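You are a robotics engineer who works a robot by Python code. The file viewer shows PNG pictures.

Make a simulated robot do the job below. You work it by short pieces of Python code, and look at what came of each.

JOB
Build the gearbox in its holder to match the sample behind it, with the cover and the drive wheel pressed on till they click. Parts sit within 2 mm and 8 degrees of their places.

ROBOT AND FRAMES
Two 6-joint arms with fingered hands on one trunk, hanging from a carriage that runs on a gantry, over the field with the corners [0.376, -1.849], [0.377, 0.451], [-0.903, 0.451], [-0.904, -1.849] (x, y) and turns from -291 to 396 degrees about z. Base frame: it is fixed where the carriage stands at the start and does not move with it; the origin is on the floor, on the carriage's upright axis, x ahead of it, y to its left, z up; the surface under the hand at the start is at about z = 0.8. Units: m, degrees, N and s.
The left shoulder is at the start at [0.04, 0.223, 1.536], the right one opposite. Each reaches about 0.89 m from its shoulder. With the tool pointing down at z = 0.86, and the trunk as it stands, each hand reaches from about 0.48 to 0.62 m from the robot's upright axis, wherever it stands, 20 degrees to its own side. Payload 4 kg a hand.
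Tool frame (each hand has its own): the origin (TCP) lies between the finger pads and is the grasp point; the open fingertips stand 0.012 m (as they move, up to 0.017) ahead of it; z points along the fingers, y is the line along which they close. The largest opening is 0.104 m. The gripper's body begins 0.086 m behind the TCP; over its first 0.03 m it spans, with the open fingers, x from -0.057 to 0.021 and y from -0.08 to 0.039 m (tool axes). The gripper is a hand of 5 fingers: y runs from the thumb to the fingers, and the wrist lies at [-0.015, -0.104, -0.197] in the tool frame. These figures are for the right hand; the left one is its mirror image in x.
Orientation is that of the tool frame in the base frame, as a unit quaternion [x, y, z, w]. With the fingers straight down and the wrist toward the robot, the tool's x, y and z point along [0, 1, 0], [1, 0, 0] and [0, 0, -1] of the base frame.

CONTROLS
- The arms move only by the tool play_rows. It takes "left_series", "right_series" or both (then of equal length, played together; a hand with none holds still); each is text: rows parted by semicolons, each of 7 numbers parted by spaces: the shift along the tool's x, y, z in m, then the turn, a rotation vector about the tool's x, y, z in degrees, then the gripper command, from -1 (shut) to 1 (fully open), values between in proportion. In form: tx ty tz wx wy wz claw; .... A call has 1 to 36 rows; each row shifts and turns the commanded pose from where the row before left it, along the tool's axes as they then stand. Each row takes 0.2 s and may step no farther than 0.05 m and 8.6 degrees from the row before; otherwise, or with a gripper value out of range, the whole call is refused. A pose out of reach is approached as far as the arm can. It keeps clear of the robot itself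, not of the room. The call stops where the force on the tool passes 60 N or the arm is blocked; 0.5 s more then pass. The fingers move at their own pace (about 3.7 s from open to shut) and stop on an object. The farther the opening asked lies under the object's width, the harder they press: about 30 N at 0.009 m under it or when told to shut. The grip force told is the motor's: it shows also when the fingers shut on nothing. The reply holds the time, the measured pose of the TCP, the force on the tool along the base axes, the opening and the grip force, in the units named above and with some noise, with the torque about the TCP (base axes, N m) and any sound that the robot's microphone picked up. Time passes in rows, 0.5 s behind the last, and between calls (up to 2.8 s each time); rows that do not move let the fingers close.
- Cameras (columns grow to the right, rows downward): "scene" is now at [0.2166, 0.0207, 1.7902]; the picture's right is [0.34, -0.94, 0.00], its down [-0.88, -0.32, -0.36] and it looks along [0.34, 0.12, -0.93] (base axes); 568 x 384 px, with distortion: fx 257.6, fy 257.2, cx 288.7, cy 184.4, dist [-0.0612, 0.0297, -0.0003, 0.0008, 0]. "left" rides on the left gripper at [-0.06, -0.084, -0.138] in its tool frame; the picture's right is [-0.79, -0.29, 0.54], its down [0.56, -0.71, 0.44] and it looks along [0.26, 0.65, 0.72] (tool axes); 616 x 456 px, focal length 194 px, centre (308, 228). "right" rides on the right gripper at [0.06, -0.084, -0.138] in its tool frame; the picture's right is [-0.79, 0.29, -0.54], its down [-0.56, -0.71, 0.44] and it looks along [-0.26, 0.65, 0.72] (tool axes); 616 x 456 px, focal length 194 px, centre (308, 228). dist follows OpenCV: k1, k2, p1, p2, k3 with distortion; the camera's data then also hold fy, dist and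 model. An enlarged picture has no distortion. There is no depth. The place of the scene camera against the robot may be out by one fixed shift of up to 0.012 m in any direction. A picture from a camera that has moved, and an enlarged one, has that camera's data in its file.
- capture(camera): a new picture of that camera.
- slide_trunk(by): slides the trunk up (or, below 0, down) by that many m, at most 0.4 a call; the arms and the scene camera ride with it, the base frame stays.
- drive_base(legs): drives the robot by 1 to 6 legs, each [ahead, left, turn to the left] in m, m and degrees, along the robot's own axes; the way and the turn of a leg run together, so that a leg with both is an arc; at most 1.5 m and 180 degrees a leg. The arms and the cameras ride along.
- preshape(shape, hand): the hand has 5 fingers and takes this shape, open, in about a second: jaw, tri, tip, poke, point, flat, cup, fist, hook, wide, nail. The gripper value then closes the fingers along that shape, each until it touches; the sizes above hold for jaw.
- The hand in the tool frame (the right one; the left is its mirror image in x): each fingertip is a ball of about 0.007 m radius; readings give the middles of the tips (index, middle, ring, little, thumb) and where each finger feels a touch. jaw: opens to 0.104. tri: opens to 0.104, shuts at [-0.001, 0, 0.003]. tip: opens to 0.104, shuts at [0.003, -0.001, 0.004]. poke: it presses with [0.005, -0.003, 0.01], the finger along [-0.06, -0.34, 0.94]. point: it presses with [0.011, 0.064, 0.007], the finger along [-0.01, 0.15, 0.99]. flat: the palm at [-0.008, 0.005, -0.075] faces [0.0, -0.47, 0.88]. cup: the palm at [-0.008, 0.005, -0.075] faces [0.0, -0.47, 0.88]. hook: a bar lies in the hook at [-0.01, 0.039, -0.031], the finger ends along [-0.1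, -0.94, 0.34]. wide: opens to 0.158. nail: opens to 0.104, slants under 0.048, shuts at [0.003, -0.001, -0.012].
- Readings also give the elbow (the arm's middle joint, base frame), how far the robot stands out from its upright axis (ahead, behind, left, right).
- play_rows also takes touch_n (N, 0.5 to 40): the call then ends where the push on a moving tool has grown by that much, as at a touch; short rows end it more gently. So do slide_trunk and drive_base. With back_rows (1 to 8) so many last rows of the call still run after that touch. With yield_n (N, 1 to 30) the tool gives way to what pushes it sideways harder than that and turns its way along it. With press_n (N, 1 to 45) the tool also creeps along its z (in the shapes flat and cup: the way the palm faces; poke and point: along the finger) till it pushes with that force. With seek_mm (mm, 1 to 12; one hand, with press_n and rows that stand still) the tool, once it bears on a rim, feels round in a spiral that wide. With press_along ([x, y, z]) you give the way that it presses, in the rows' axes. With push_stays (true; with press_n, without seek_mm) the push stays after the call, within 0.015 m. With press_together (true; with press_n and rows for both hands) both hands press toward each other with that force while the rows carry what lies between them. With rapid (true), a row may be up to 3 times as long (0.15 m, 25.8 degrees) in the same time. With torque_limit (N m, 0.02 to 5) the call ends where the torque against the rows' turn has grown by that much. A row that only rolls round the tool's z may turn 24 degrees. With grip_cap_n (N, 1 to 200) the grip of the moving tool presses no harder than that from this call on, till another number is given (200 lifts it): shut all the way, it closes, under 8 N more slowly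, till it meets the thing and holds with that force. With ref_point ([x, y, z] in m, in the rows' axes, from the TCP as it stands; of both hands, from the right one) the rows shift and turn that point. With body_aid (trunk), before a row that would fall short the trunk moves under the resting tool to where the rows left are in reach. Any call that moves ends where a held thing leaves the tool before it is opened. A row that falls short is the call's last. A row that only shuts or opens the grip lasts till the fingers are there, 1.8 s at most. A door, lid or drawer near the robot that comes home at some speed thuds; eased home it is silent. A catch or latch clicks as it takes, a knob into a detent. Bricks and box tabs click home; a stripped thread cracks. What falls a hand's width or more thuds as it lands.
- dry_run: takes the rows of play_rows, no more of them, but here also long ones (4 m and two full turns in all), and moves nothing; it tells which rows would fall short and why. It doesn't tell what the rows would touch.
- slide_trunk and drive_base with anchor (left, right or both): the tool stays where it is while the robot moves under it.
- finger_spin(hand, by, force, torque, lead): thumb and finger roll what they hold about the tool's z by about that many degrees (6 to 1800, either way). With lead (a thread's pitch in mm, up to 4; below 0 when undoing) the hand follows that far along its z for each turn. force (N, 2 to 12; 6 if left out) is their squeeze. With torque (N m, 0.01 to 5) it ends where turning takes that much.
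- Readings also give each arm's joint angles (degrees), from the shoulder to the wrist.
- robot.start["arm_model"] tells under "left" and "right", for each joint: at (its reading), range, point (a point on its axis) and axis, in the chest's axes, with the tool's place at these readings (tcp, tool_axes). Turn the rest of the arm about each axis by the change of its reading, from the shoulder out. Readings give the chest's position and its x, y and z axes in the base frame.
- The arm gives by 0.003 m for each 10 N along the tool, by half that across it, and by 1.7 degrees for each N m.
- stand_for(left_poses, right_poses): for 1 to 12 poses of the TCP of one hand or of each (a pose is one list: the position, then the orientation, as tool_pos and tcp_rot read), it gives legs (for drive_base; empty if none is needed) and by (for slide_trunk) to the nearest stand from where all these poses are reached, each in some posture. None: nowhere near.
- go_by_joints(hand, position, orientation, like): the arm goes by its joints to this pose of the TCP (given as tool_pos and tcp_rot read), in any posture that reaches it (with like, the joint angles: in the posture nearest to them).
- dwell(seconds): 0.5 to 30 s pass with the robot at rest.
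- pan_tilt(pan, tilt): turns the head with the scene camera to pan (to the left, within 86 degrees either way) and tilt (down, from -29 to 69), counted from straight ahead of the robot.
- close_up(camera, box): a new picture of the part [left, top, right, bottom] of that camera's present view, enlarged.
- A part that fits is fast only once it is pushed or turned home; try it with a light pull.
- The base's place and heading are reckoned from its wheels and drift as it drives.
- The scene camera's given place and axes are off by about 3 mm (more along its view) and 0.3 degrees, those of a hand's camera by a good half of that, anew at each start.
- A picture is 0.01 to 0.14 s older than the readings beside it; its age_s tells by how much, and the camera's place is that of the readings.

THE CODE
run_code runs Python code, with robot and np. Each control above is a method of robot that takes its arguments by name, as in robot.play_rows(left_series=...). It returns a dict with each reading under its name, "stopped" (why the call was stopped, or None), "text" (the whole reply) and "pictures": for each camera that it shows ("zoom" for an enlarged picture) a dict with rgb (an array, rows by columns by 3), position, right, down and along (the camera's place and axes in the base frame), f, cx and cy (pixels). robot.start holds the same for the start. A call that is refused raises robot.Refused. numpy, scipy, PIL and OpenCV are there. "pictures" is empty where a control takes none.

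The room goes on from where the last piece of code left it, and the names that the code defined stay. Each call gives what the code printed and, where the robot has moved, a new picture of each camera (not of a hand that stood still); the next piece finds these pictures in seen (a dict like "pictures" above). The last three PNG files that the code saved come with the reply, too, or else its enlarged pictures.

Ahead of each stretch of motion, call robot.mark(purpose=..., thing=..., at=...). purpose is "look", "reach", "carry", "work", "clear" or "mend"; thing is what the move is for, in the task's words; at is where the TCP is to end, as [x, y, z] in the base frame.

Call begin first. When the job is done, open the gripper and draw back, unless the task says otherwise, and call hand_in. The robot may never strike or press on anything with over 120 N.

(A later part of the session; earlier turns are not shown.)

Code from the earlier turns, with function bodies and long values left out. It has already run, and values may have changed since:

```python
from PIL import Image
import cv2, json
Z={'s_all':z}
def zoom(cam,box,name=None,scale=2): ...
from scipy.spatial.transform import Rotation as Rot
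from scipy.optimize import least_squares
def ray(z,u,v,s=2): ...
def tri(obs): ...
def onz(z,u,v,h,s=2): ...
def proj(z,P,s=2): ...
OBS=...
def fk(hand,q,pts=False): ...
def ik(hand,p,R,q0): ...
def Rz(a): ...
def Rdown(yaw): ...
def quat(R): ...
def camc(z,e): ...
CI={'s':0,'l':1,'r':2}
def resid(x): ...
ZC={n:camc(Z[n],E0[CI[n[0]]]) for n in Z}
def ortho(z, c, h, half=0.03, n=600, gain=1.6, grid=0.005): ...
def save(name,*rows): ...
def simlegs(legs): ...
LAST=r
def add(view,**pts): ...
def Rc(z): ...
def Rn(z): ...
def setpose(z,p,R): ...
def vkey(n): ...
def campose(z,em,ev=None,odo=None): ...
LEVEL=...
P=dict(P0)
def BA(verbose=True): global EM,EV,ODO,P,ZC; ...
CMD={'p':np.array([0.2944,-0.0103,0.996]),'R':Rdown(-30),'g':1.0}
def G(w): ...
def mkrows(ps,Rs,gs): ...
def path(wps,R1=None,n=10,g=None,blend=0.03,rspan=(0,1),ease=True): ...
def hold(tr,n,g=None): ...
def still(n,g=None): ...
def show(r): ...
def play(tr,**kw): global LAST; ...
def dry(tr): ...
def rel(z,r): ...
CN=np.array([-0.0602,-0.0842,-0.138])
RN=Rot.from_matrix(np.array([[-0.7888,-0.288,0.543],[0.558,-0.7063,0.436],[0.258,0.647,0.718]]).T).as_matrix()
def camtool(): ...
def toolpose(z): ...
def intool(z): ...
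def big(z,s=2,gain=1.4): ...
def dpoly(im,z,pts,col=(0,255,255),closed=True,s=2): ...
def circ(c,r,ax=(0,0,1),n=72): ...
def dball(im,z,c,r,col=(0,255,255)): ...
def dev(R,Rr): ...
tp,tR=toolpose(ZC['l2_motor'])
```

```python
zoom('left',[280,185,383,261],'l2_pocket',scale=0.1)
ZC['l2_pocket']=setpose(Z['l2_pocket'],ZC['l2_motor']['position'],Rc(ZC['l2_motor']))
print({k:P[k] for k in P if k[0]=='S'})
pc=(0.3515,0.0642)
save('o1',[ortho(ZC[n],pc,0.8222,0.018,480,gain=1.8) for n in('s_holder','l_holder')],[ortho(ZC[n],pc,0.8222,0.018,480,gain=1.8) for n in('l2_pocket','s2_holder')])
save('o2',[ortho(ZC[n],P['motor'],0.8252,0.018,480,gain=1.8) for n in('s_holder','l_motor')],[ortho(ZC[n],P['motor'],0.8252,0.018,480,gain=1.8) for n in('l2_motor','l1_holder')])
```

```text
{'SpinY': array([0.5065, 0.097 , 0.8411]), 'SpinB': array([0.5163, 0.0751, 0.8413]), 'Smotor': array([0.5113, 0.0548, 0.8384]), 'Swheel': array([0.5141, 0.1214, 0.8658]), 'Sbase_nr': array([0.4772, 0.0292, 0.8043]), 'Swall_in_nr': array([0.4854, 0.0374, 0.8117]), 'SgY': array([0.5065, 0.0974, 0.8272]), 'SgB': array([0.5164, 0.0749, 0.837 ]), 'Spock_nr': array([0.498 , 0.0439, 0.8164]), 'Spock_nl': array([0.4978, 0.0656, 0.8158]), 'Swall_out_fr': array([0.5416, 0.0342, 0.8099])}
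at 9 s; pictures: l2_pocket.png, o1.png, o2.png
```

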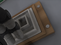

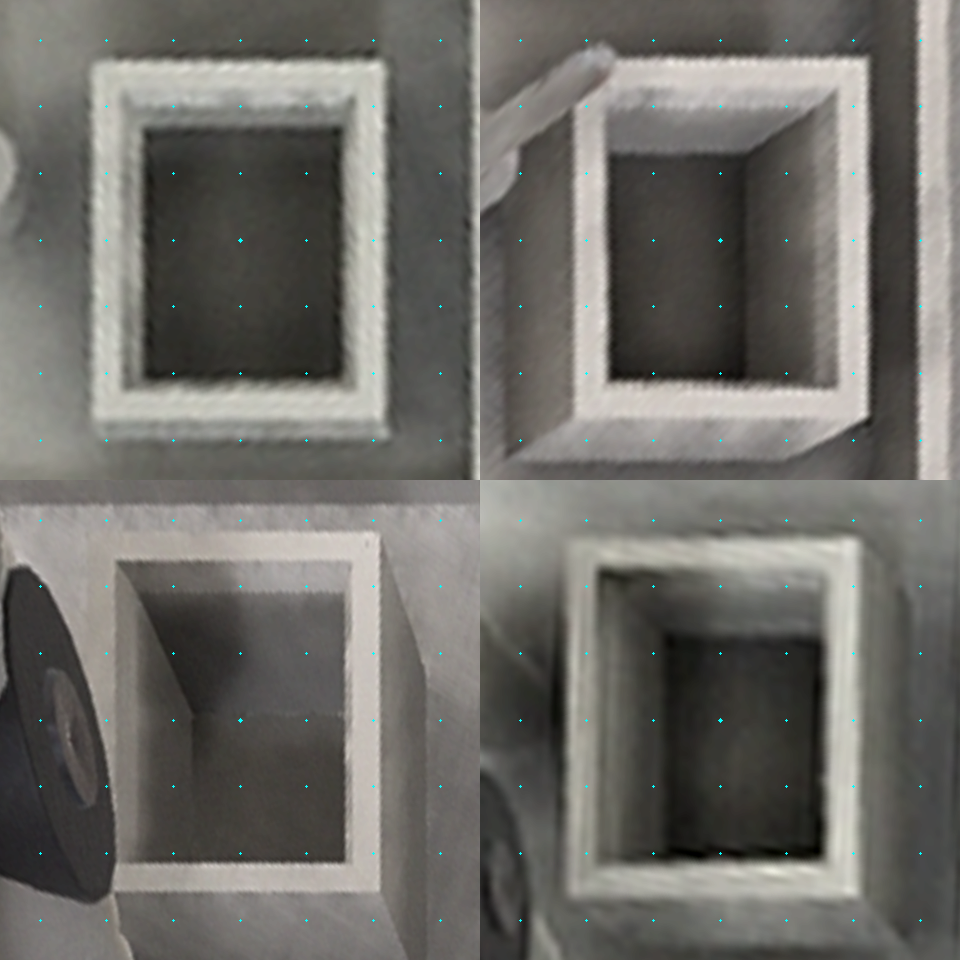

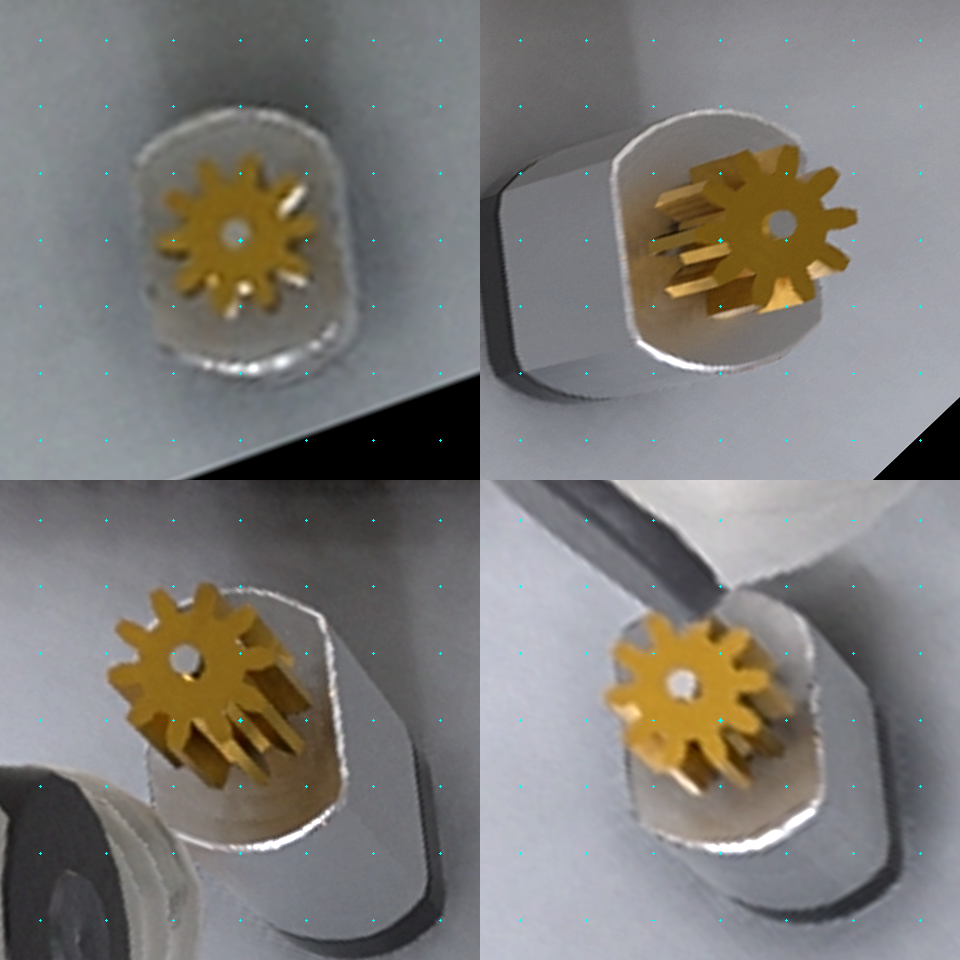

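```python
tgt=CMD['p']+tR@np.array([-0.0023,-0.0005,0.0334])
robot.mark(purpose='reach',thing='motor',at=list(map(float,tgt)))
tr=hold(path([tgt],None,5,G(0.028)),4,-1)
r=play(tr,grip_cap_n=12)
zoom('left',[262,215,402,319],'l3_motor')
```

```text
time_s: 11.7
left_tool_pos: [0.276, 0.0664, 0.8235]
left_tcp_rot: [0.664, 0.748, 0.001, 0.002]
left_force: [0.8, 0.8, -0.1]
left_mean force: [0.12, -0.14, -0.01]
left_torque: [-0.01, 0.01, 0.02]
left_gripper_width: 0.0127
left_gripper_force: 9.6
left_fingertips: [[-0.0072, 0.0115, 0.0037], [0.0099, 0.0119, 0.0041], [0.0271, -0.0054, -0.0656], [0.0416, -0.0084, -0.0689], [-0.0005, -0.0154, 0.003]]
left_touch: [[-0.0045, 0.0077, 0.0046], [0.0071, 0.0082, 0.0043], -, -, [0.0008, -0.0101, 0.0029]]
left_joint angles: [-34.5, 10.9, 0.0, 100.7, -25.4, -41.1, 60.9]
left joints allow a turn about the tool's z of: [190.0, -120.0]
chest position: [-0.1373, -0.1402, 1.4365]
stopped: None | cmd [0.2748 0.0668 0.8246] meas-cmd mm [ 1.2 -0.4 -1.1] deg [-0.07 -0.25  0.01]
at 12 s; pictures: scene, left, l3_motor.png
```

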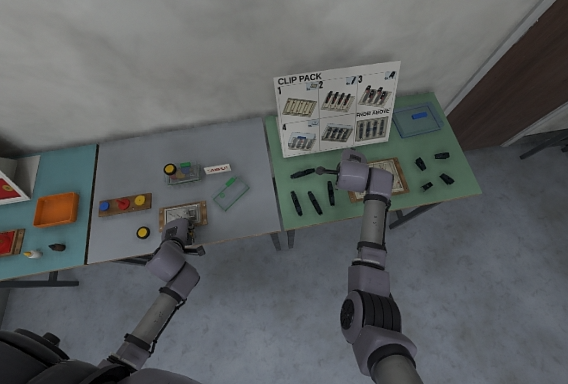

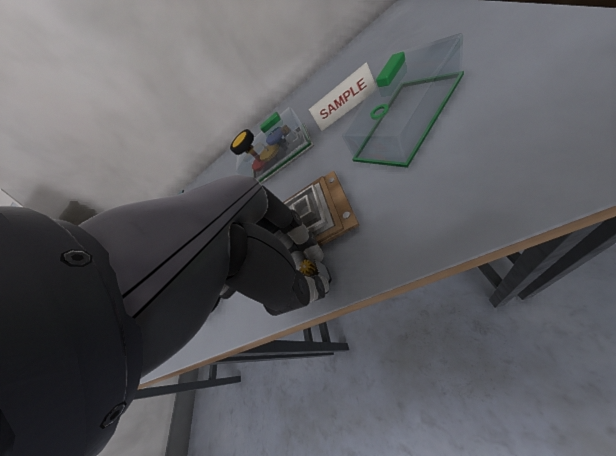

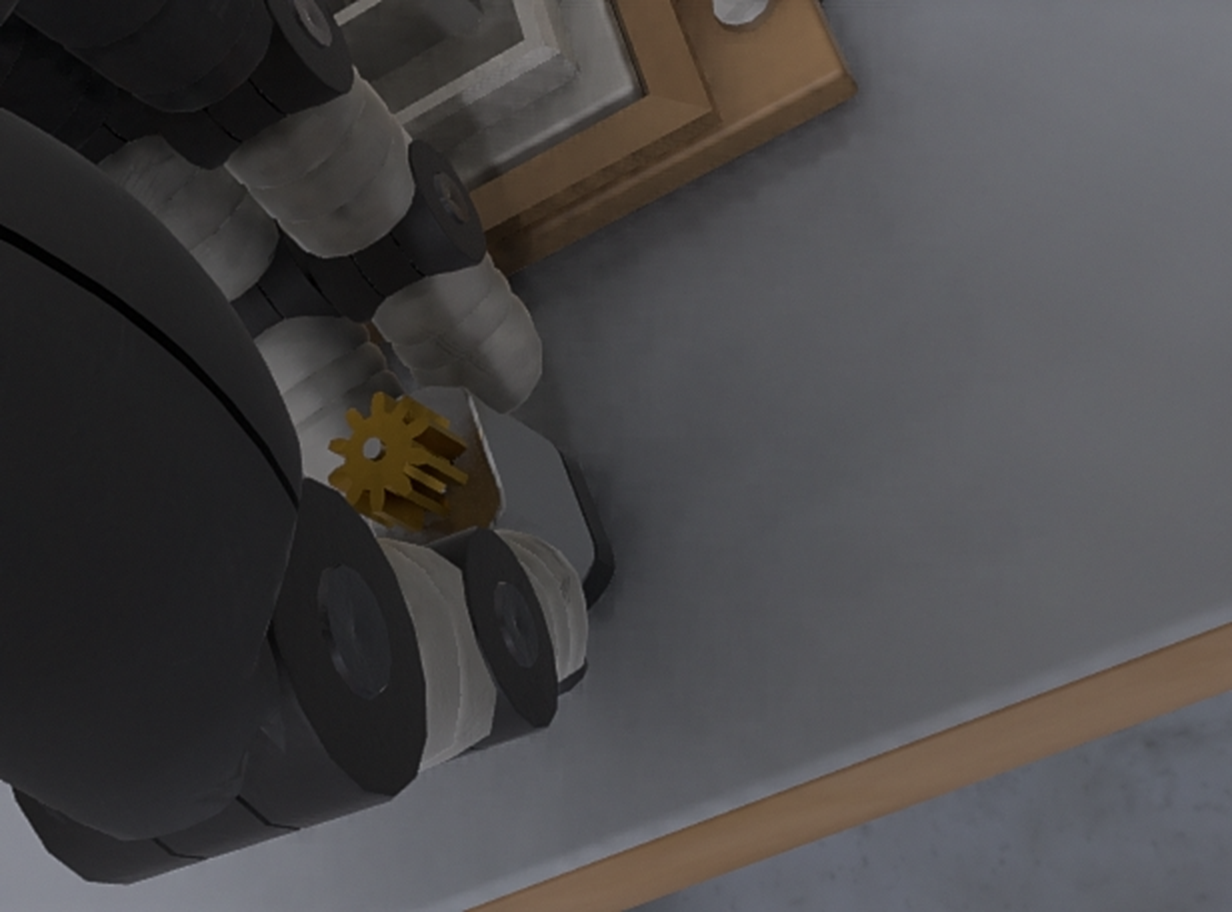

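```python
OFF=np.array([0.0014,-0.0009,0.0003])   # true minus commanded
POCK=np.array([0.3515,0.0643,0.8228])
tgt=np.r_[(POCK-Rdown(0)@np.array([0.0013,0.0003,0]))[:2],0.851]-OFF
robot.mark(purpose='carry',thing='motor',at=list(map(float,tgt+[0,0,-0.016])))
tr=path([np.r_[CMD['p'][:2],0.868],np.r_[tgt[:2],0.868],tgt],Rdown(0),11,-1,blend=0.025,rspan=(0.1,0.9))
r=play(tr)
zoom('left',[262,215,402,319],'l4_motor')
```

```text
time_s: 14.3
left_tool_pos: [0.3516, 0.0638, 0.8501]
left_tcp_rot: [0.706, 0.708, 0.001, 0.001]
left_force: [-0.5, -0.4, 0.2]
left_torque: [-0.04, 0.04, -0.01]
left_gripper_width: 0.0127
left_gripper_force: 11.2
left_fingertips: [[-0.0072, 0.0115, 0.0037], [0.0099, 0.0119, 0.0041], [0.0268, -0.0036, -0.066], [0.0429, -0.0073, -0.0708], [-0.0005, -0.0154, 0.003]]
left_touch: [[-0.0042, 0.0077, 0.0037], [0.0064, 0.0084, 0.0037], -, -, [-0.0002, -0.0104, 0.0027]]
left_joint angles: [-26.5, 18.9, 0.0, 101.0, -10.7, -45.4, 48.7]
left joints allow a turn about the tool's z of: [170.0, -120.0]
chest position: [-0.1373, -0.1402, 1.4365]
stopped: None | cmd [0.3498 0.0639 0.8507] meas-cmd mm [ 1.8 -0.1 -0.6] deg [-0.   -0.16  0.16]
at 14 s; pictures: scene, left, l4_motor.png
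```

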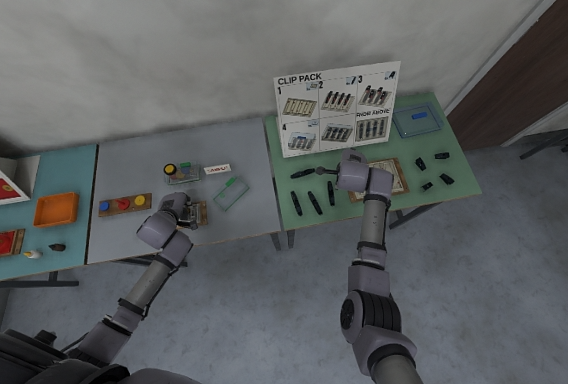

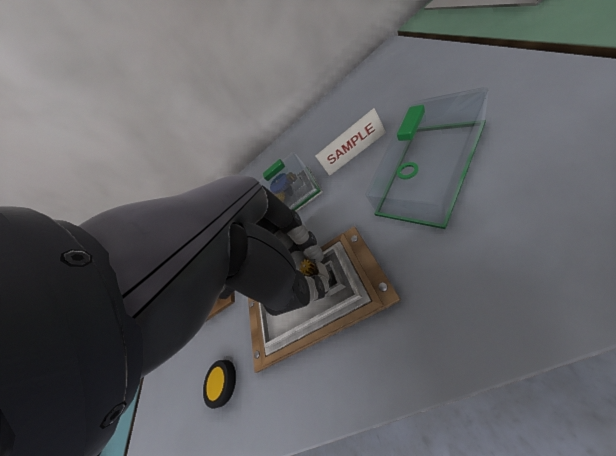

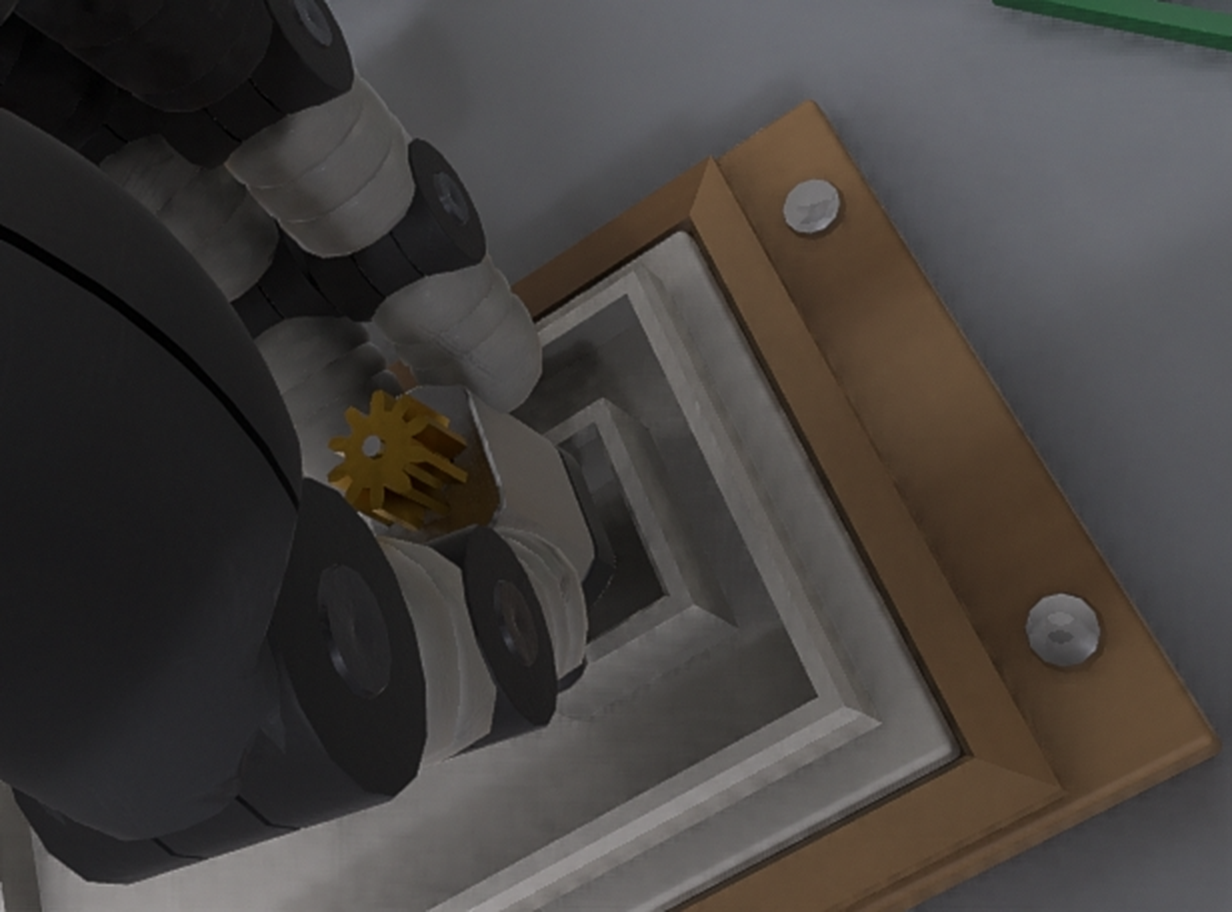

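```python
LM={'scr_fl':('grey',.0040),'scr_nl':('grey',.0040),'scr_fr':('grey',.0040),'scr_nr':('grey',.0040),'gs1':('grey',.0035),'gs2':('grey',.0035),
    'wheel':('yel',.0149),'Swheel':('yel',.0149),'ring':('green',.0087),'gY':('holeY',.0017),'gB':('holeB',.0017)}
def zoomat(cam,Pt,name,w=None):
    base=seen[cam];H,W=base['rgb'].shape[:2];w=w or (W+5)//6;h=int(round(w*H/W))
    zc=setpose(base,*campose(base,EM[CI[cam[0]]]))
    if (Pt-zc['position'])@zc['along']<.02: return None
    u,v=proj(zc,Pt,1)
    if cam=='scene':
        x,y=(u-base['cx'])/base['f'],(v-base['cy'])/base['f'];r2=x*x+y*y;k=1-0.0612*r2+0.0297*r2*r2;u,v=base['cx']+x*k*base['f'],base['cy']+y*k*base['f']
    if not(4<u<W-4 and 4<v<H-4): return None
    l=int(np.clip(u-w/2,0,W-w));t=int(np.clip(v-h/2,0,H-h))
    z=robot.close_up(camera=cam,box=[l,t,l+w,t+h])['pictures']['zoom'];Z[name]=z
    ZC[name]=setpose(z,*campose(z,EM[CI[cam[0]]],EV.get(vkey(name))));return ZC[name]
def findcirc(zc,k,dbg=None):
    kind,rad=LM[k];c=P[k].copy();half=rad*1.5+0.003;n=200;px=2*half/n
    im=ortho(zc,c,c[2],half,n,1,0).astype('f4');R_,G_,B_=im[...,0],im[...,1],im[...,2]
    ch={'grey':B_,'yel':R_-B_,'green':G_-(R_+B_)/2,'holeY':-(R_-B_),'holeB':-(B_-R_)}[kind]
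    ch=cv2.GaussianBlur(ch,(0,0),1.2);gx=cv2.Sobel(ch,-1,1,0);gy=cv2.Sobel(ch,-1,0,1)
    t=np.linspace(0,2*np.pi,72,endpoint=False);cs,sn=np.cos(t),np.sin(t)
    def smp(a,x,y): return cv2.remap(a,np.atleast_2d(x).astype('f4'),np.atleast_2d(y).astype('f4'),cv2.INTER_LINEAR)
    m=int(0.0025/px);gxx,gyy=np.meshgrid(np.arange(-m,m+1),np.arange(-m,m+1));gxx=gxx.ravel()+99.5;gyy=gyy.ravel()+99.5
    X=gxx[:,None]+rad/px*cs;Y=gyy[:,None]+rad/px*sn
    g=-(smp(gx,X,Y)*cs+smp(gy,X,Y)*sn);sc=(np.sign(g)*np.sqrt(abs(g))).mean(1);i=sc.argmax();x0,y0=gxx[i],gyy[i]
    rs=np.linspace(rad-.0005,rad+.0005,41)/px;X=x0+np.outer(cs,rs);Y=y0+np.outer(sn,rs)
    g=-(smp(gx,X,Y)*cs[:,None]+smp(gy,X,Y)*sn[:,None]);j=g.argmax(1);ex,ey=X[np.arange(72),j],Y[np.arange(72),j];st=g.max(1)
    s=least_squares(lambda a:np.hypot(ex-a[0],ey-a[1])-a[2],[x0,y0,rad/px],loss='cauchy',f_scale=.0001/px)
    good=np.mean((abs(s.fun)*px<.0002)&(st>max(4,.25*np.median(st))))
    Q=np.array([c[0]-(s.x[1]-99.5)*px,c[1]-(s.x[0]-99.5)*px,c[2]])
    if dbg is not None:
        d=np.clip(im*1.5,0,255).astype('u1');cv2.circle(d,(int(s.x[0]*16),int(s.x[1]*16)),int(s.x[2]*16),(0,255,255) if good>.75 else (255,0,0),1,cv2.LINE_AA,4);dbg.append(cv2.resize(d,(120,120),interpolation=cv2.INTER_AREA))
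    return Q,s.x[2]*px,good
def autolm(cam,v,keys=None):
    dbg=[];out=[]
    for k in keys or LM:
        n=f'{v}_{k}';zc=zoomat(cam,P[k],n)
        if zc is None: continue
        Q,rr,good=findcirc(zc,k,dbg)
        if good>.75 and abs(rr-LM[k][1])<.0004: add(n,**{k:proj(zc,Q)});out.append(f'{k} {np.round((Q-P[k])[:2]*1000,1)} r{rr*1000:.2f}')
    print(v,'; '.join(out));return dbg
def pnp(v):
    ob=[(k,o) for k in OBS for o in OBS[k] if vkey(o[0])==v and k in P];z0=Z[ob[0][1][0]];em=EM[CI[v[0]]]
    def f(e):
        ps=campose(z0,em,e)
        return np.r_[np.concatenate([(proj(setpose(Z[o[0]],*ps),P[k])-o[1:])/1.5 for k,o in ob]),e[:3]/.0007,e[3:]/np.radians(.12)]
    s=least_squares(f,np.zeros(6),loss='soft_l1',x_scale=1e-3);EV[v]=s.x
    for n in Z:
        if vkey(n)==v: ZC[n]=setpose(Z[n],*campose(z0,em,s.x))
    print('pnp',v,np.round(s.x[:3]*1000,2),np.round(np.degrees(s.x[3:]),2),'res',np.round(s.fun[:-6]*1.5,0))
    if v[0]=='l':
        tp,tR=toolpose(ZC[ob[0][1][0]]);print('tool',tp,'off',np.round((tp-CMD['p'])*1000,2),dev(tR,CMD['R']));return tp,tR
d=autolm('left','l4');save('lm',d)
add('l4_motor',wall_i_nr=(818,695),pock_o_nr=(694,604),pock_o_fr=(604,398))
tp,tR=pnp('l4')
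def motor_model(c,R):  # c bottom centre
    a=np.radians(np.linspace(-48.6,48.6,12));arc=np.c_[np.cos(a),np.sin(a),0*a]*.01;o=np.r_[arc,-arc]
    L=[c+(o+[0,0,h])@R.T for h in(0,.024)]+[c+np.array([o[i],o[i]+[0,0,.024]])@R.T for i in(0,23)]+[c+circ([0,0,.0336],.001)@R.T]
    return L
mb=tp+tR@np.array([0.0013,0.0006,0.024]);print(mb)
im=big(ZC['l4_motor'],gain=2)
for l in motor_model(mb,np.eye(3)): dpoly(im,ZC['l4_motor'],l)
Image.fromarray(cv2.resize(im[330:730,280:780],None,fx=2,fy=2)).save('ov.png')
```

```text
l4 scr_nl [2.  1.3] r3.75; wheel [2.3 0.8] r14.81; ring [1.4 0.6] r8.65
pnp l4 [-1.58 -0.44  0.26] [-0.09  0.05  0.1 ] res [ 4. -4. -1.  2.  0. -1.  3.  1. -1. -0. -2.  1.]
tool [0.3503 0.0634 0.8511] off [ 0.52 -0.54  0.41] [-0.04 -0.07  0.14]
[0.3509 0.0646 0.8271]
at 14 s; pictures: lm.png, ov.png
```

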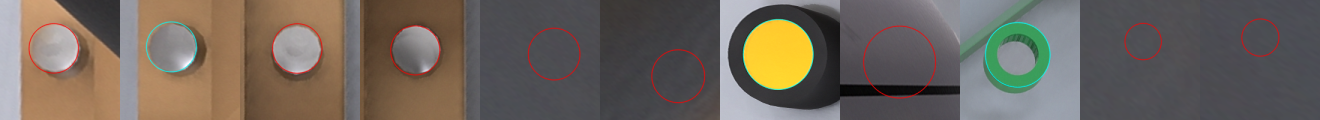

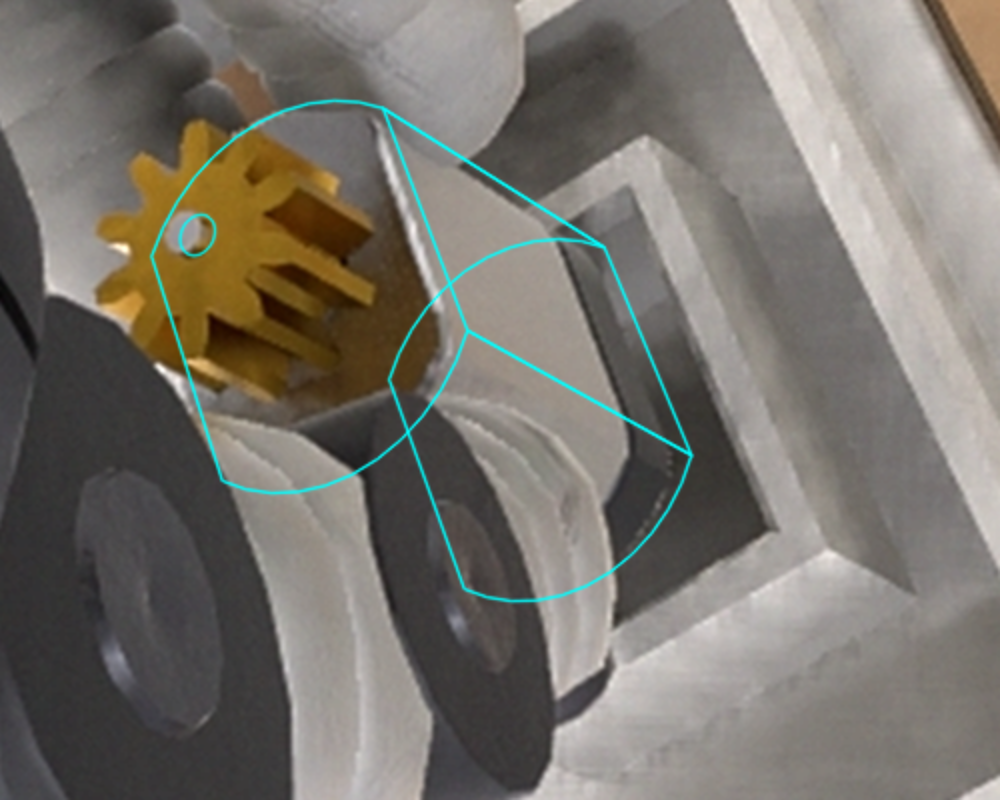

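```python
for k in('scr_fl','scr_nl','scr_fr','scr_nr'): LM[k]=('grey',.0036)
d=autolm('left','l4',['scr_fl','scr_nl','scr_fr','scr_nr'])
# refine hand-picked round landmarks in the older pictures
for k in LM:
    for n,u,v in list(OBS[k]):
        if vkey(n)=='l4': continue
        Q,rr,good=findcirc(ZC[n],k)
        if good>.7 and abs(rr-LM[k][1])<.0004:
            uv=proj(ZC[n],Q)
            if np.linalg.norm(uv-[u,v])<6: add(n,**{k:uv})
import inspect
def BA(verbose=False):
    global P,EM,EV,ODO,ZC
    names=[k for k in OBS if len(set(vkey(o[0]) for o in OBS[k]))>1]
    used=sorted(set(o[0] for k in names for o in OBS[k]));views=sorted(set(map(vkey,used)));nv=len(views)
    rep={v:Z[[n for n in used if vkey(n)==v][0]] for v in views}
    X0=np.array([P[k] if k in P else tri(OBS[k])[0] for k in names])
    tab={n:(np.array([i for i,k in enumerate(names) for o in OBS[k] if o[0]==n]),np.array([o[1:] for k in names for o in OBS[k] if o[0]==n],float),np.array([[1.0 if k in LM else 2.0] for k in names for o in OBS[k] if o[0]==n])) for n in used}
    def un(x): return x[:18].reshape(3,6),x[18:21],dict(zip(views,x[21:21+6*nv].reshape(-1,6))),x[21+6*nv:].reshape(-1,3)
    def f(x):
        em,odo,ev,X=un(x);r=[]
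        ps={v:campose(rep[v],em[CI[v[0]]],ev[v],odo if len(v)==1 else None) for v in views}
        for n in used: r.append(((proj(setpose(Z[n],*ps[vkey(n)]),X[tab[n][0]])-tab[n][1])/tab[n][2]).ravel())
        r+=[em[0,:3]/0.008,em[0,3:]/np.radians(.3),em[1:,:3].ravel()/0.0015,em[1:,3:].ravel()/np.radians(.17),odo/[.004,.004,.008]]
        for v in views: r+=[ev[v][:3]/0.0009,ev[v][3:]/np.radians(.1)]
        for g in LEVEL:
            zz=np.array([X[names.index(k)][2] for k in g]);r.append((zz-zz.mean())/0.0001)
        return np.concatenate(r)
    s=least_squares(f,np.r_[EM.ravel(),ODO,np.concatenate([EV.get(v,np.zeros(6)) for v in views]),X0.ravel()],loss='soft_l1',x_scale=1e-3,max_nfev=25)
    EM,ODO,ev,X=un(s.x);EV.update(ev);P.update(dict(zip(names,X)))
    ZC={n:setpose(Z[n],*campose(Z[n],EM[CI[n[0]]],EV.get(vkey(n)),ODO if len(vkey(n))==1 else None)) for n in Z}
    print('mount',EM[1,:3]*1000,np.degrees(EM[1,3:]),'rms',np.sqrt(np.mean(s.fun**2)))
    for k in names:
        e=[np.linalg.norm(proj(ZC[n],P[k])-[u,v]) for n,u,v in OBS[k]]
        if verbose and k[0]!='S' or max(e)>4: print(k,P[k],np.round(e))
BA(True)
tp,tR=toolpose(ZC['l4_motor']);print(tp,tp-CMD['p'],dev(tR,CMD['R']),toolpose(ZC['l2_motor'])[0])
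pz=(P['pock_o_nr'][2]+P['pock_o_fr'][2])/2
POCK=(P['pock_o_nr']+P['pock_o_fr'])/2+[0,0.0108,0];print(POCK)
zm=tp[2]-(toolpose(ZC['l2_motor'])[0][2]-0.0334-P['motor'][2]);print('shaft top z',zm)
save('o1',[ortho(ZC['l4_motor'],POCK,h,0.016,480,gain=2) for h in(pz,zm)],[ortho(ZC['l4_motor'],POCK,h,0.016,480,gain=2) for h in(zm-.0096,zm-.0336)])
```

```text
l4 scr_fl [-0.3  0. ] r3.54; scr_fr [-0.2 -0. ] r3.56; scr_nr [-0.2 -0.1] r3.57
mount [-0.5743 -0.2091 -0.777 ] [-0.0266 -0.0879 -0.214 ] rms 0.4735645671674517
scr_fl [0.38   0.1808 0.8076] [0. 0. 1. 0. 0.]
scr_nl [0.3222 0.1807 0.8076] [0. 1. 0. 0.]
scr_fr [0.3805 0.025  0.8076] [0. 0. 0. 0. 0.]
scr_nr [0.3226 0.0248 0.8076] [0. 0. 0. 0. 0. 1.]
pinR [0.3542 0.1329 0.8466] [2. 1. 1. 1.]
pinY [0.3461 0.1082 0.8466] [2. 2. 0.]
pinB [0.3563 0.0861 0.8466] [3. 1. 1.]
gB [0.4302 0.3765 0.8258] [0. 1. 0. 0.]
gY [0.4307 0.2489 0.8235] [1. 0. 0. 0.]
gRtop [0.4306 0.313  0.858 ] [3. 1. 0. 2.]
gs1 [0.4514 0.3448 0.8097] [0. 0.]
gs2 [0.4097 0.2808 0.8097] [0. 0. 0. 0.]
motor [0.2762 0.0687 0.8342] [1. 0. 1. 1. 1.]
wheel [0.3143 0.2421 0.8123] [1. 0. 1. 1. 1.]
ring [ 0.3903 -0.05    0.8408] [0. 1. 0. 0. 1. 1.]
Swall_in_nr [0.4851 0.0387 0.8113] [2. 6. 2.]
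sign_bl [0.4994 0.0102 0.801 ] [2. 2. 1. 2. 0.]
sign_tl [0.5113 0.0101 0.8345] [2. 0. 4. 1. 1.]
pock_o_fr [0.3643 0.0549 0.8223] [0. 2. 1.]
pock_o_nr [0.3378 0.055  0.8222] [1. 0. 0. 0.]
pock_o_nl [0.3377 0.0766 0.8212] [1. 1.]
wall_i_nl [0.325  0.1569 0.8169] [1. 1. 0.]
wall_i_nr [0.3252 0.0484 0.817 ] [1. 1. 1. 2. 1.]
base_nl [0.3162 0.1654 0.8093] [1. 1. 1.]
base_nr [0.3164 0.0397 0.8093] [1. 3. 2. 1. 2.]
base_fl [0.386  0.1657 0.8093] [1. 1. 1. 2.]
base_fr [0.3864 0.0398 0.8093] [2. 2. 2. 1.]
cov_nl [ 0.3426 -0.0472  0.801 ] [2. 0. 1. 1. 1.]
cov_fl [ 0.3956 -0.007   0.801 ] [1. 2. 3. 1.]
[0.3513 0.0638 0.8511] [ 0.0015 -0.0001  0.0004] [ 0.05 -0.12  0.11] [0.2771 0.0689 0.8586]
[0.3511 0.0657 0.8222]
shaft top z 0.860086365112428
at 14 s; pictures: o1.png
```

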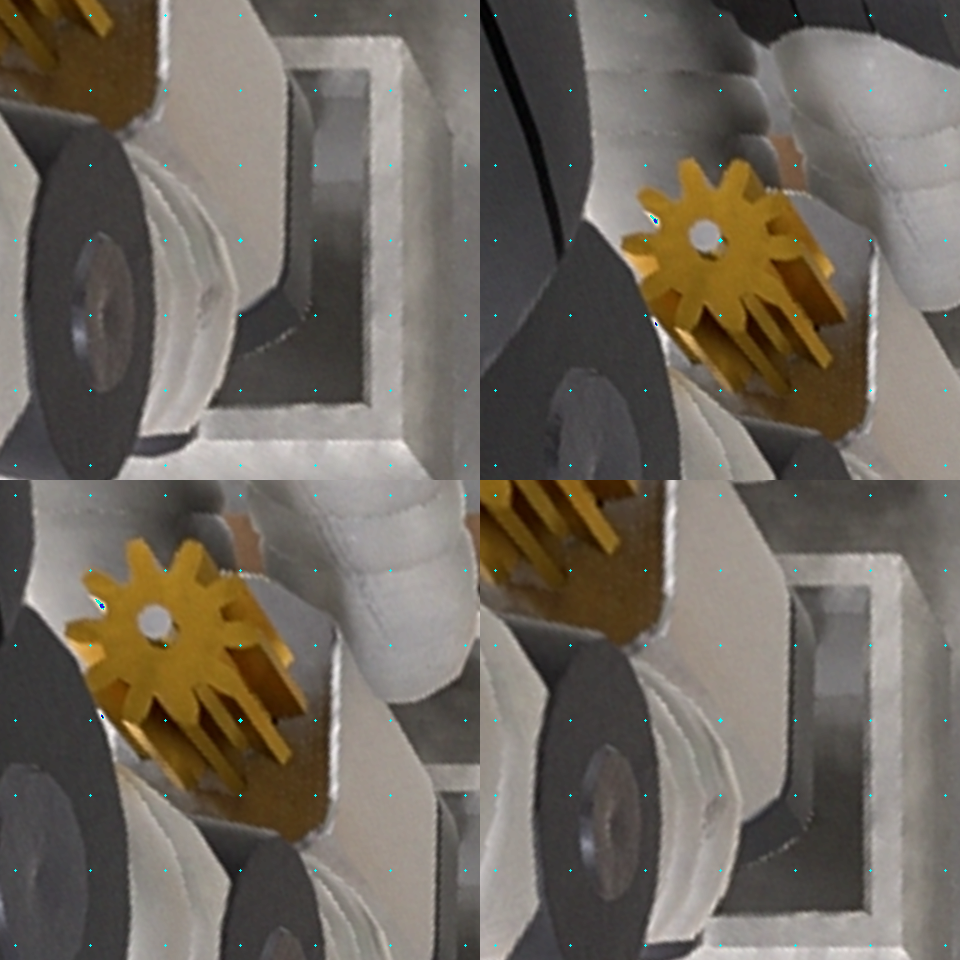

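```python
p0=CMD['p'].copy();tgt=p0+[0,-0.0011,-0.0182]
robot.mark(purpose='carry',thing='motor',at=list(map(float,tgt)))
tr=path([p0+[0,-0.0011,-0.0025],tgt],Rdown(1.7),9,-1,blend=0.002,rspan=(0,0.15),ease=False)
r=play(tr,touch_n=5)
zoom('left',[262,215,402,319],'l5_motor',scale=1)
```

```text
time_s: 16.0
left_tool_pos: [0.3494, 0.0628, 0.8449]
left_tcp_rot: [0.697, 0.717, 0.001, 0.001]
left_force: [0.4, 0.2, 0.5]
left_torque: [0.01, 0.02, 0.0]
left_gripper_width: 0.0114
left_gripper_force: 11.8
left_fingertips: [[-0.0072, 0.0115, 0.0037], [0.0099, 0.0119, 0.0041], [0.0268, -0.0036, -0.066], [0.0429, -0.0073, -0.0708], [-0.0006, -0.0148, 0.0028]]
left_touch: [[-0.0042, 0.0084, 0.004], [0.0067, 0.0081, 0.0038], -, -, [-0.0006, -0.0101, 0.0034]]
left_joint angles: [-25.9, 17.8, 0.0, 99.6, -12.4, -45.2, 50.4]
left joints allow a turn about the tool's z of: [170.0, -130.0]
chest position: [-0.1373, -0.1402, 1.4365]
stopped in row 6 (left hand): the force on the tool changed by as much as was asked; the commanded pose now lies on the row's line, as far along as the tool got
stopped: stopped in row 6 (left hand): the force on the tool changed by as much as was asked; the commanded pose now lies on the row's line, as far along as the tool got | cmd [0.3498 0.0628 0.8325] meas-cmd mm [-0.4  0.  12.4] deg [ 0.   -0.16 -0.08]
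at 16 s; pictures: scene, left, l5_motor.png
```

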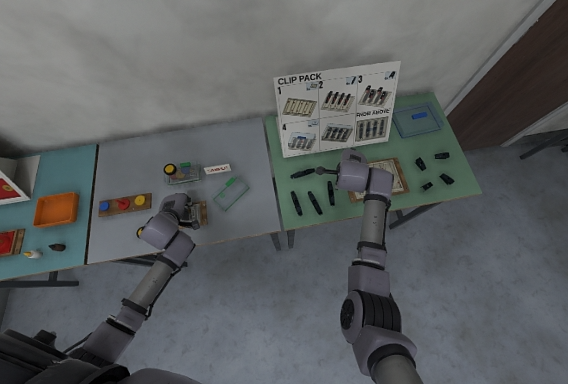

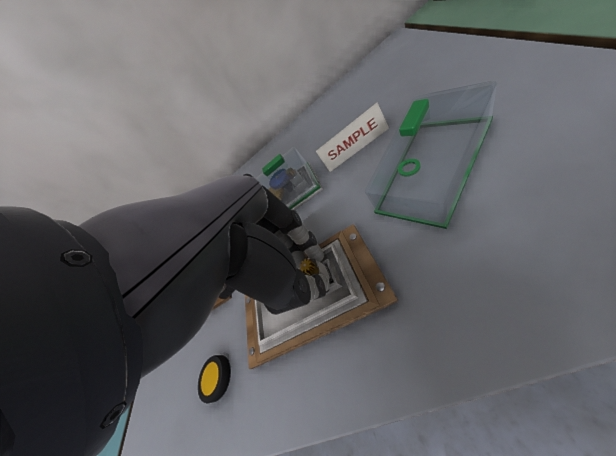

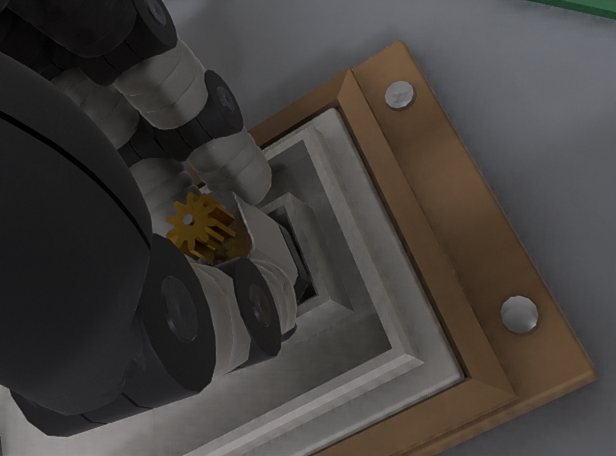

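```python
d=autolm('left','l5',['scr_fl','scr_nl','scr_fr','scr_nr','wheel','ring']);tp5,tR5=pnp('l5')
zm5=zm+tp5[2]-tp[2];print(zm5)
save('o1',[ortho(ZC['l5_motor'],POCK,h,0.016,480,gain=2) for h in(pz,zm5)],[ortho(ZC['l5_motor'],POCK,h,0.016,480,gain=2) for h in(zm5-.0096,zm5-.0336)])
zc=zoomat('scene',POCK,'s5_h',48);save('o2',[big(zc,1.5)])
```

```text
l5 scr_fl [ 0.3 -0.1] r3.56; scr_fr [-0.1  0.1] r3.56; scr_nr [0.1 0.2] r3.56; wheel [ 0.7 -0. ] r14.80; ring [-0.4  0.4] r8.63
pnp l5 [-0.25 -0.21  0.53] [-0.06 -0.01  0.11] res [ 0. -0. -0. -0. -0.  0.  0.  1.  0. -0.]
tool [0.3509 0.0633 0.8451] off [ 1.06  0.53 12.65] [ 0.06 -0.17  0.09]
0.8541183550660589
at 16 s; pictures: o1.png, o2.png
```

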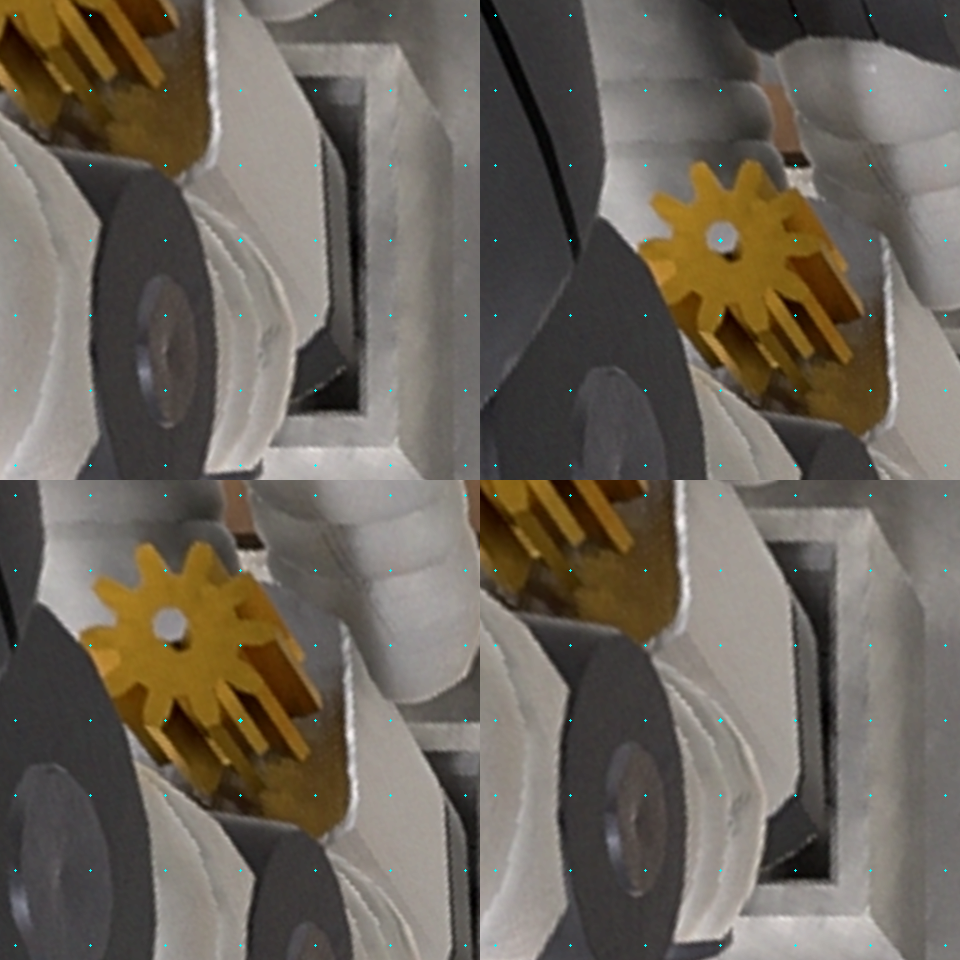

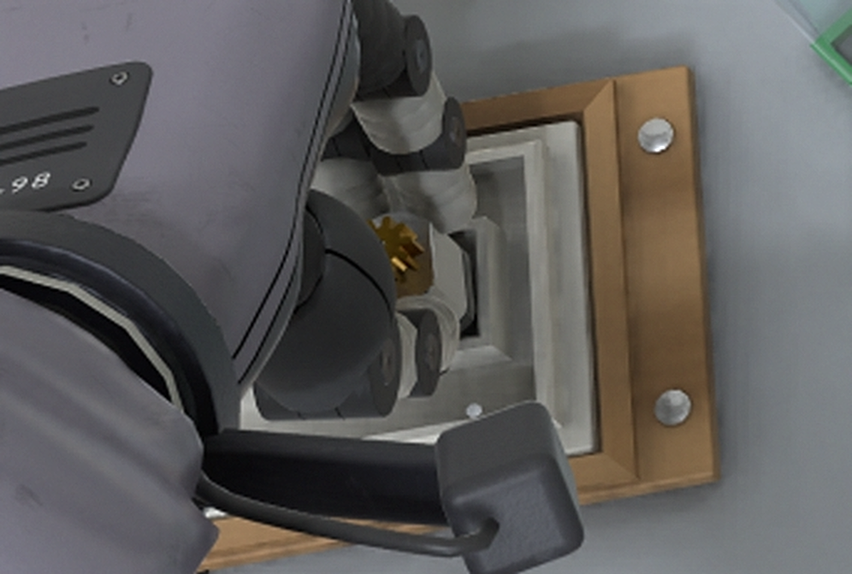

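```python
def crop(n,box,s=5,gain=2):
    l,t,r_,b=box;return np.clip(cv2.resize(Z[n]['rgb'][t:b,l:r_],None,fx=s,fy=s,interpolation=cv2.INTER_CUBIC)*float(gain),0,255).astype('u1')
save('o1',[crop(n,(155,180,325,320),4) for n in('l3_motor','l5_motor')])
```

```text
at 16 s; pictures: o1.png
```

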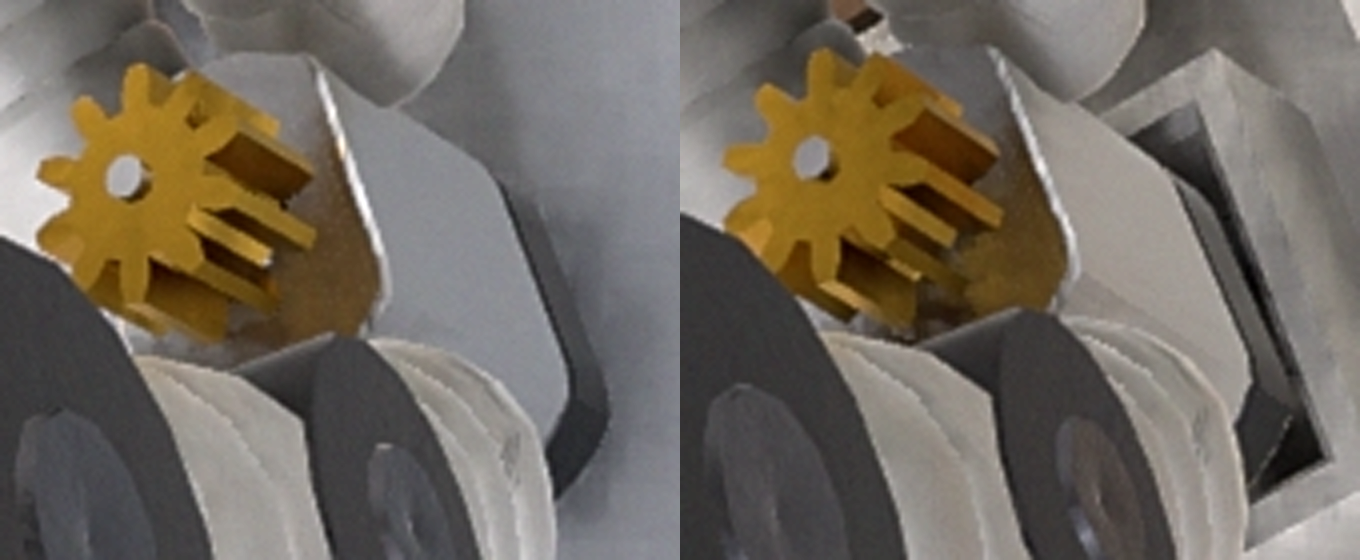

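```python
CMD['p']=np.r_[CMD['p'][:2],0.8447]
def RV(v): return Rot.from_rotvec(np.radians(v)).as_matrix()
p0=CMD['p'].copy();tgt=p0+[0,0,-0.0125]
robot.mark(purpose='work',thing='motor',at=list(map(float,tgt)))
tr=path([tgt],RV([-0.8,-1.8,-1.0])@CMD['R'],10,-1,rspan=(0,0.1),ease=True)
r=play(tr,touch_n=8)
zoom('left',[262,215,402,319],'l6_motor',scale=1)
```

```text
time_s: 18.2
left_tool_pos: [0.3506, 0.0623, 0.8327]
left_tcp_rot: [0.703, 0.711, 0.008, 0.018]
left_force: [-1.2, -0.5, 5.0]
left_torque: [0.0, -0.03, 0.0]
left_gripper_width: 0.0114
left_gripper_force: 12.0
left_fingertips: [[-0.0072, 0.0115, 0.0037], [0.0099, 0.0119, 0.0041], [0.0268, -0.0036, -0.066], [0.0429, -0.0073, -0.0708], [0.0001, -0.0154, 0.0036]]
left_touch: [[-0.0054, 0.0098, 0.0061], [0.0071, 0.0084, 0.0039], -, -, [0.0, -0.0111, 0.0041]]
left_joint angles: [-26.2, 17.3, 0.0, 96.6, -14.6, -39.8, 51.9]
left joints allow a turn about the tool's z of: [190.0, -140.0]
chest position: [-0.1372, -0.1401, 1.4366]
stopped: None | cmd [0.3498 0.0628 0.8322] meas-cmd mm [ 0.8 -0.5  0.5] deg [ 0.02 -0.32 -0.05]
at 18 s; pictures: scene, left, l6_motor.png
```

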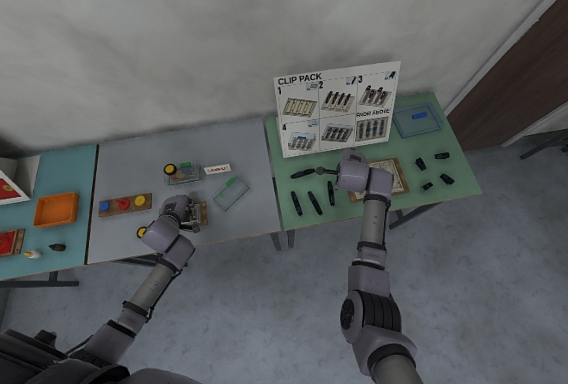

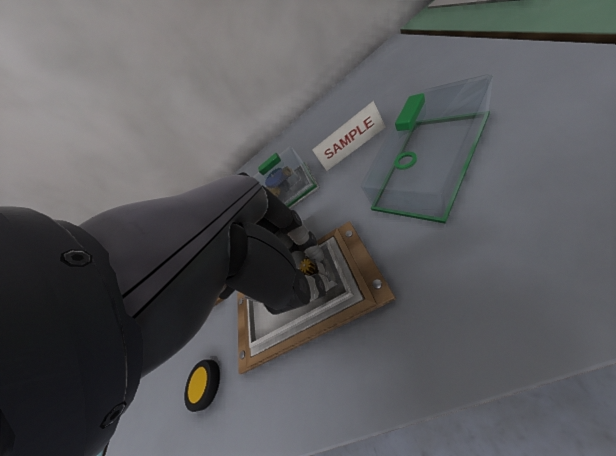

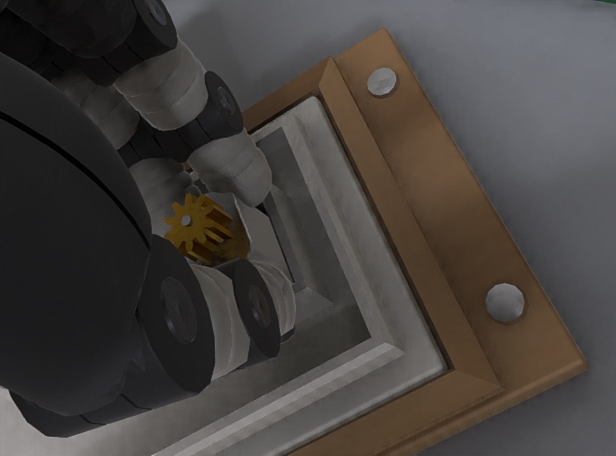

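```python
d=autolm('left','l6',['scr_fl','scr_nl','scr_fr','scr_nr','wheel','ring']);tp6,tR6=pnp('l6')
print('expected top z',P['Smotor'][2]+P['pinY'][2]-P['SpinY'][2], 'by hand',zm+tp6[2]-tp[2])
save('o1',[ortho(ZC['l6_motor'],POCK,h,0.016,480,gain=2) for h in(pz,0.8436)])
```

```text
l6 scr_fl [-0.1 -1.4] r3.55; scr_fr [-0.4 -0.9] r3.55; scr_nr [-0.1 -0.8] r3.55; wheel [ 0.2 -1.7] r14.74; ring [-0.7 -0.5] r8.64
pnp l6 [-0.09  0.61  0.71] [-0.01  0.    0.09] res [ 1. -0.  0.  0. -1.  0. -0.  0.  0. -0.]
tool [0.351  0.0634 0.8344] off [1.25 0.63 2.18] [ 0.04 -0.27  0.05]
expected top z 0.8441532614900485 by hand 0.8433474193517174
at 18 s; pictures: o1.png
```

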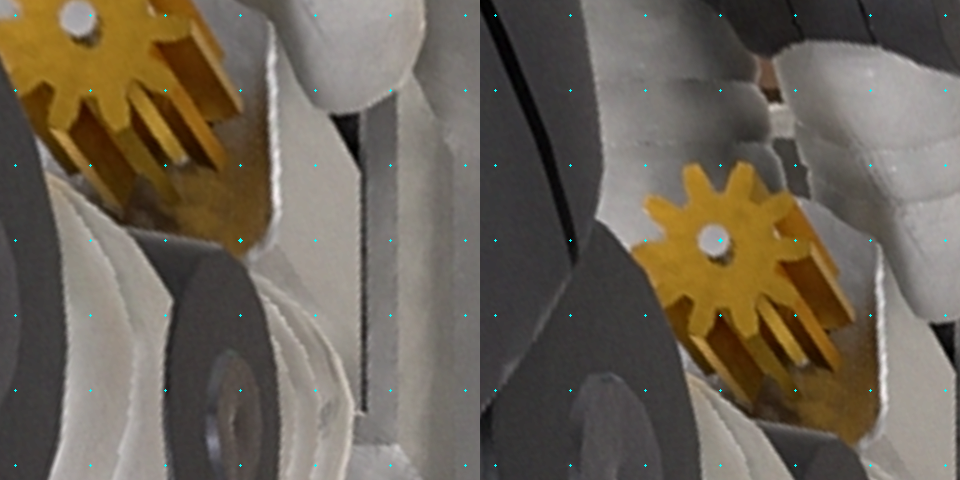

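```python
n='l4_motor';im=big(ZC[n],gain=2)
for t_ in([-0.0072, 0.0115, 0.0037], [0.0099, 0.0119, 0.0041],[-0.0005, -0.0154, 0.003]): dball(im,intool(ZC[n]),np.array(t_),0.007)
a=cv2.resize(im[230:730,230:680],None,fx=1.5,fy=1.5)
GR=np.array([0.4305,0.3127,0.858]);ims=[]
for n,box in(('l1_gears',(230,360,560,690)),('l_gears',(390,310,720,640))):
    im=big(ZC[n],gain=1.5)
    for h,rr in((0.858,.0032),(0.8565,.004),(0.8135,.004),(0.8135,.021),(0.8085,.021)): dpoly(im,ZC[n],circ(np.r_[GR[:2],h],rr))
    ims.append(cv2.resize(im[box[1]:box[3],box[0]:box[2]],(750,750),interpolation=cv2.INTER_CUBIC))
save('o1',[a]);save('o2',ims)
```

```text
at 18 s; pictures: o1.png, o2.png
```

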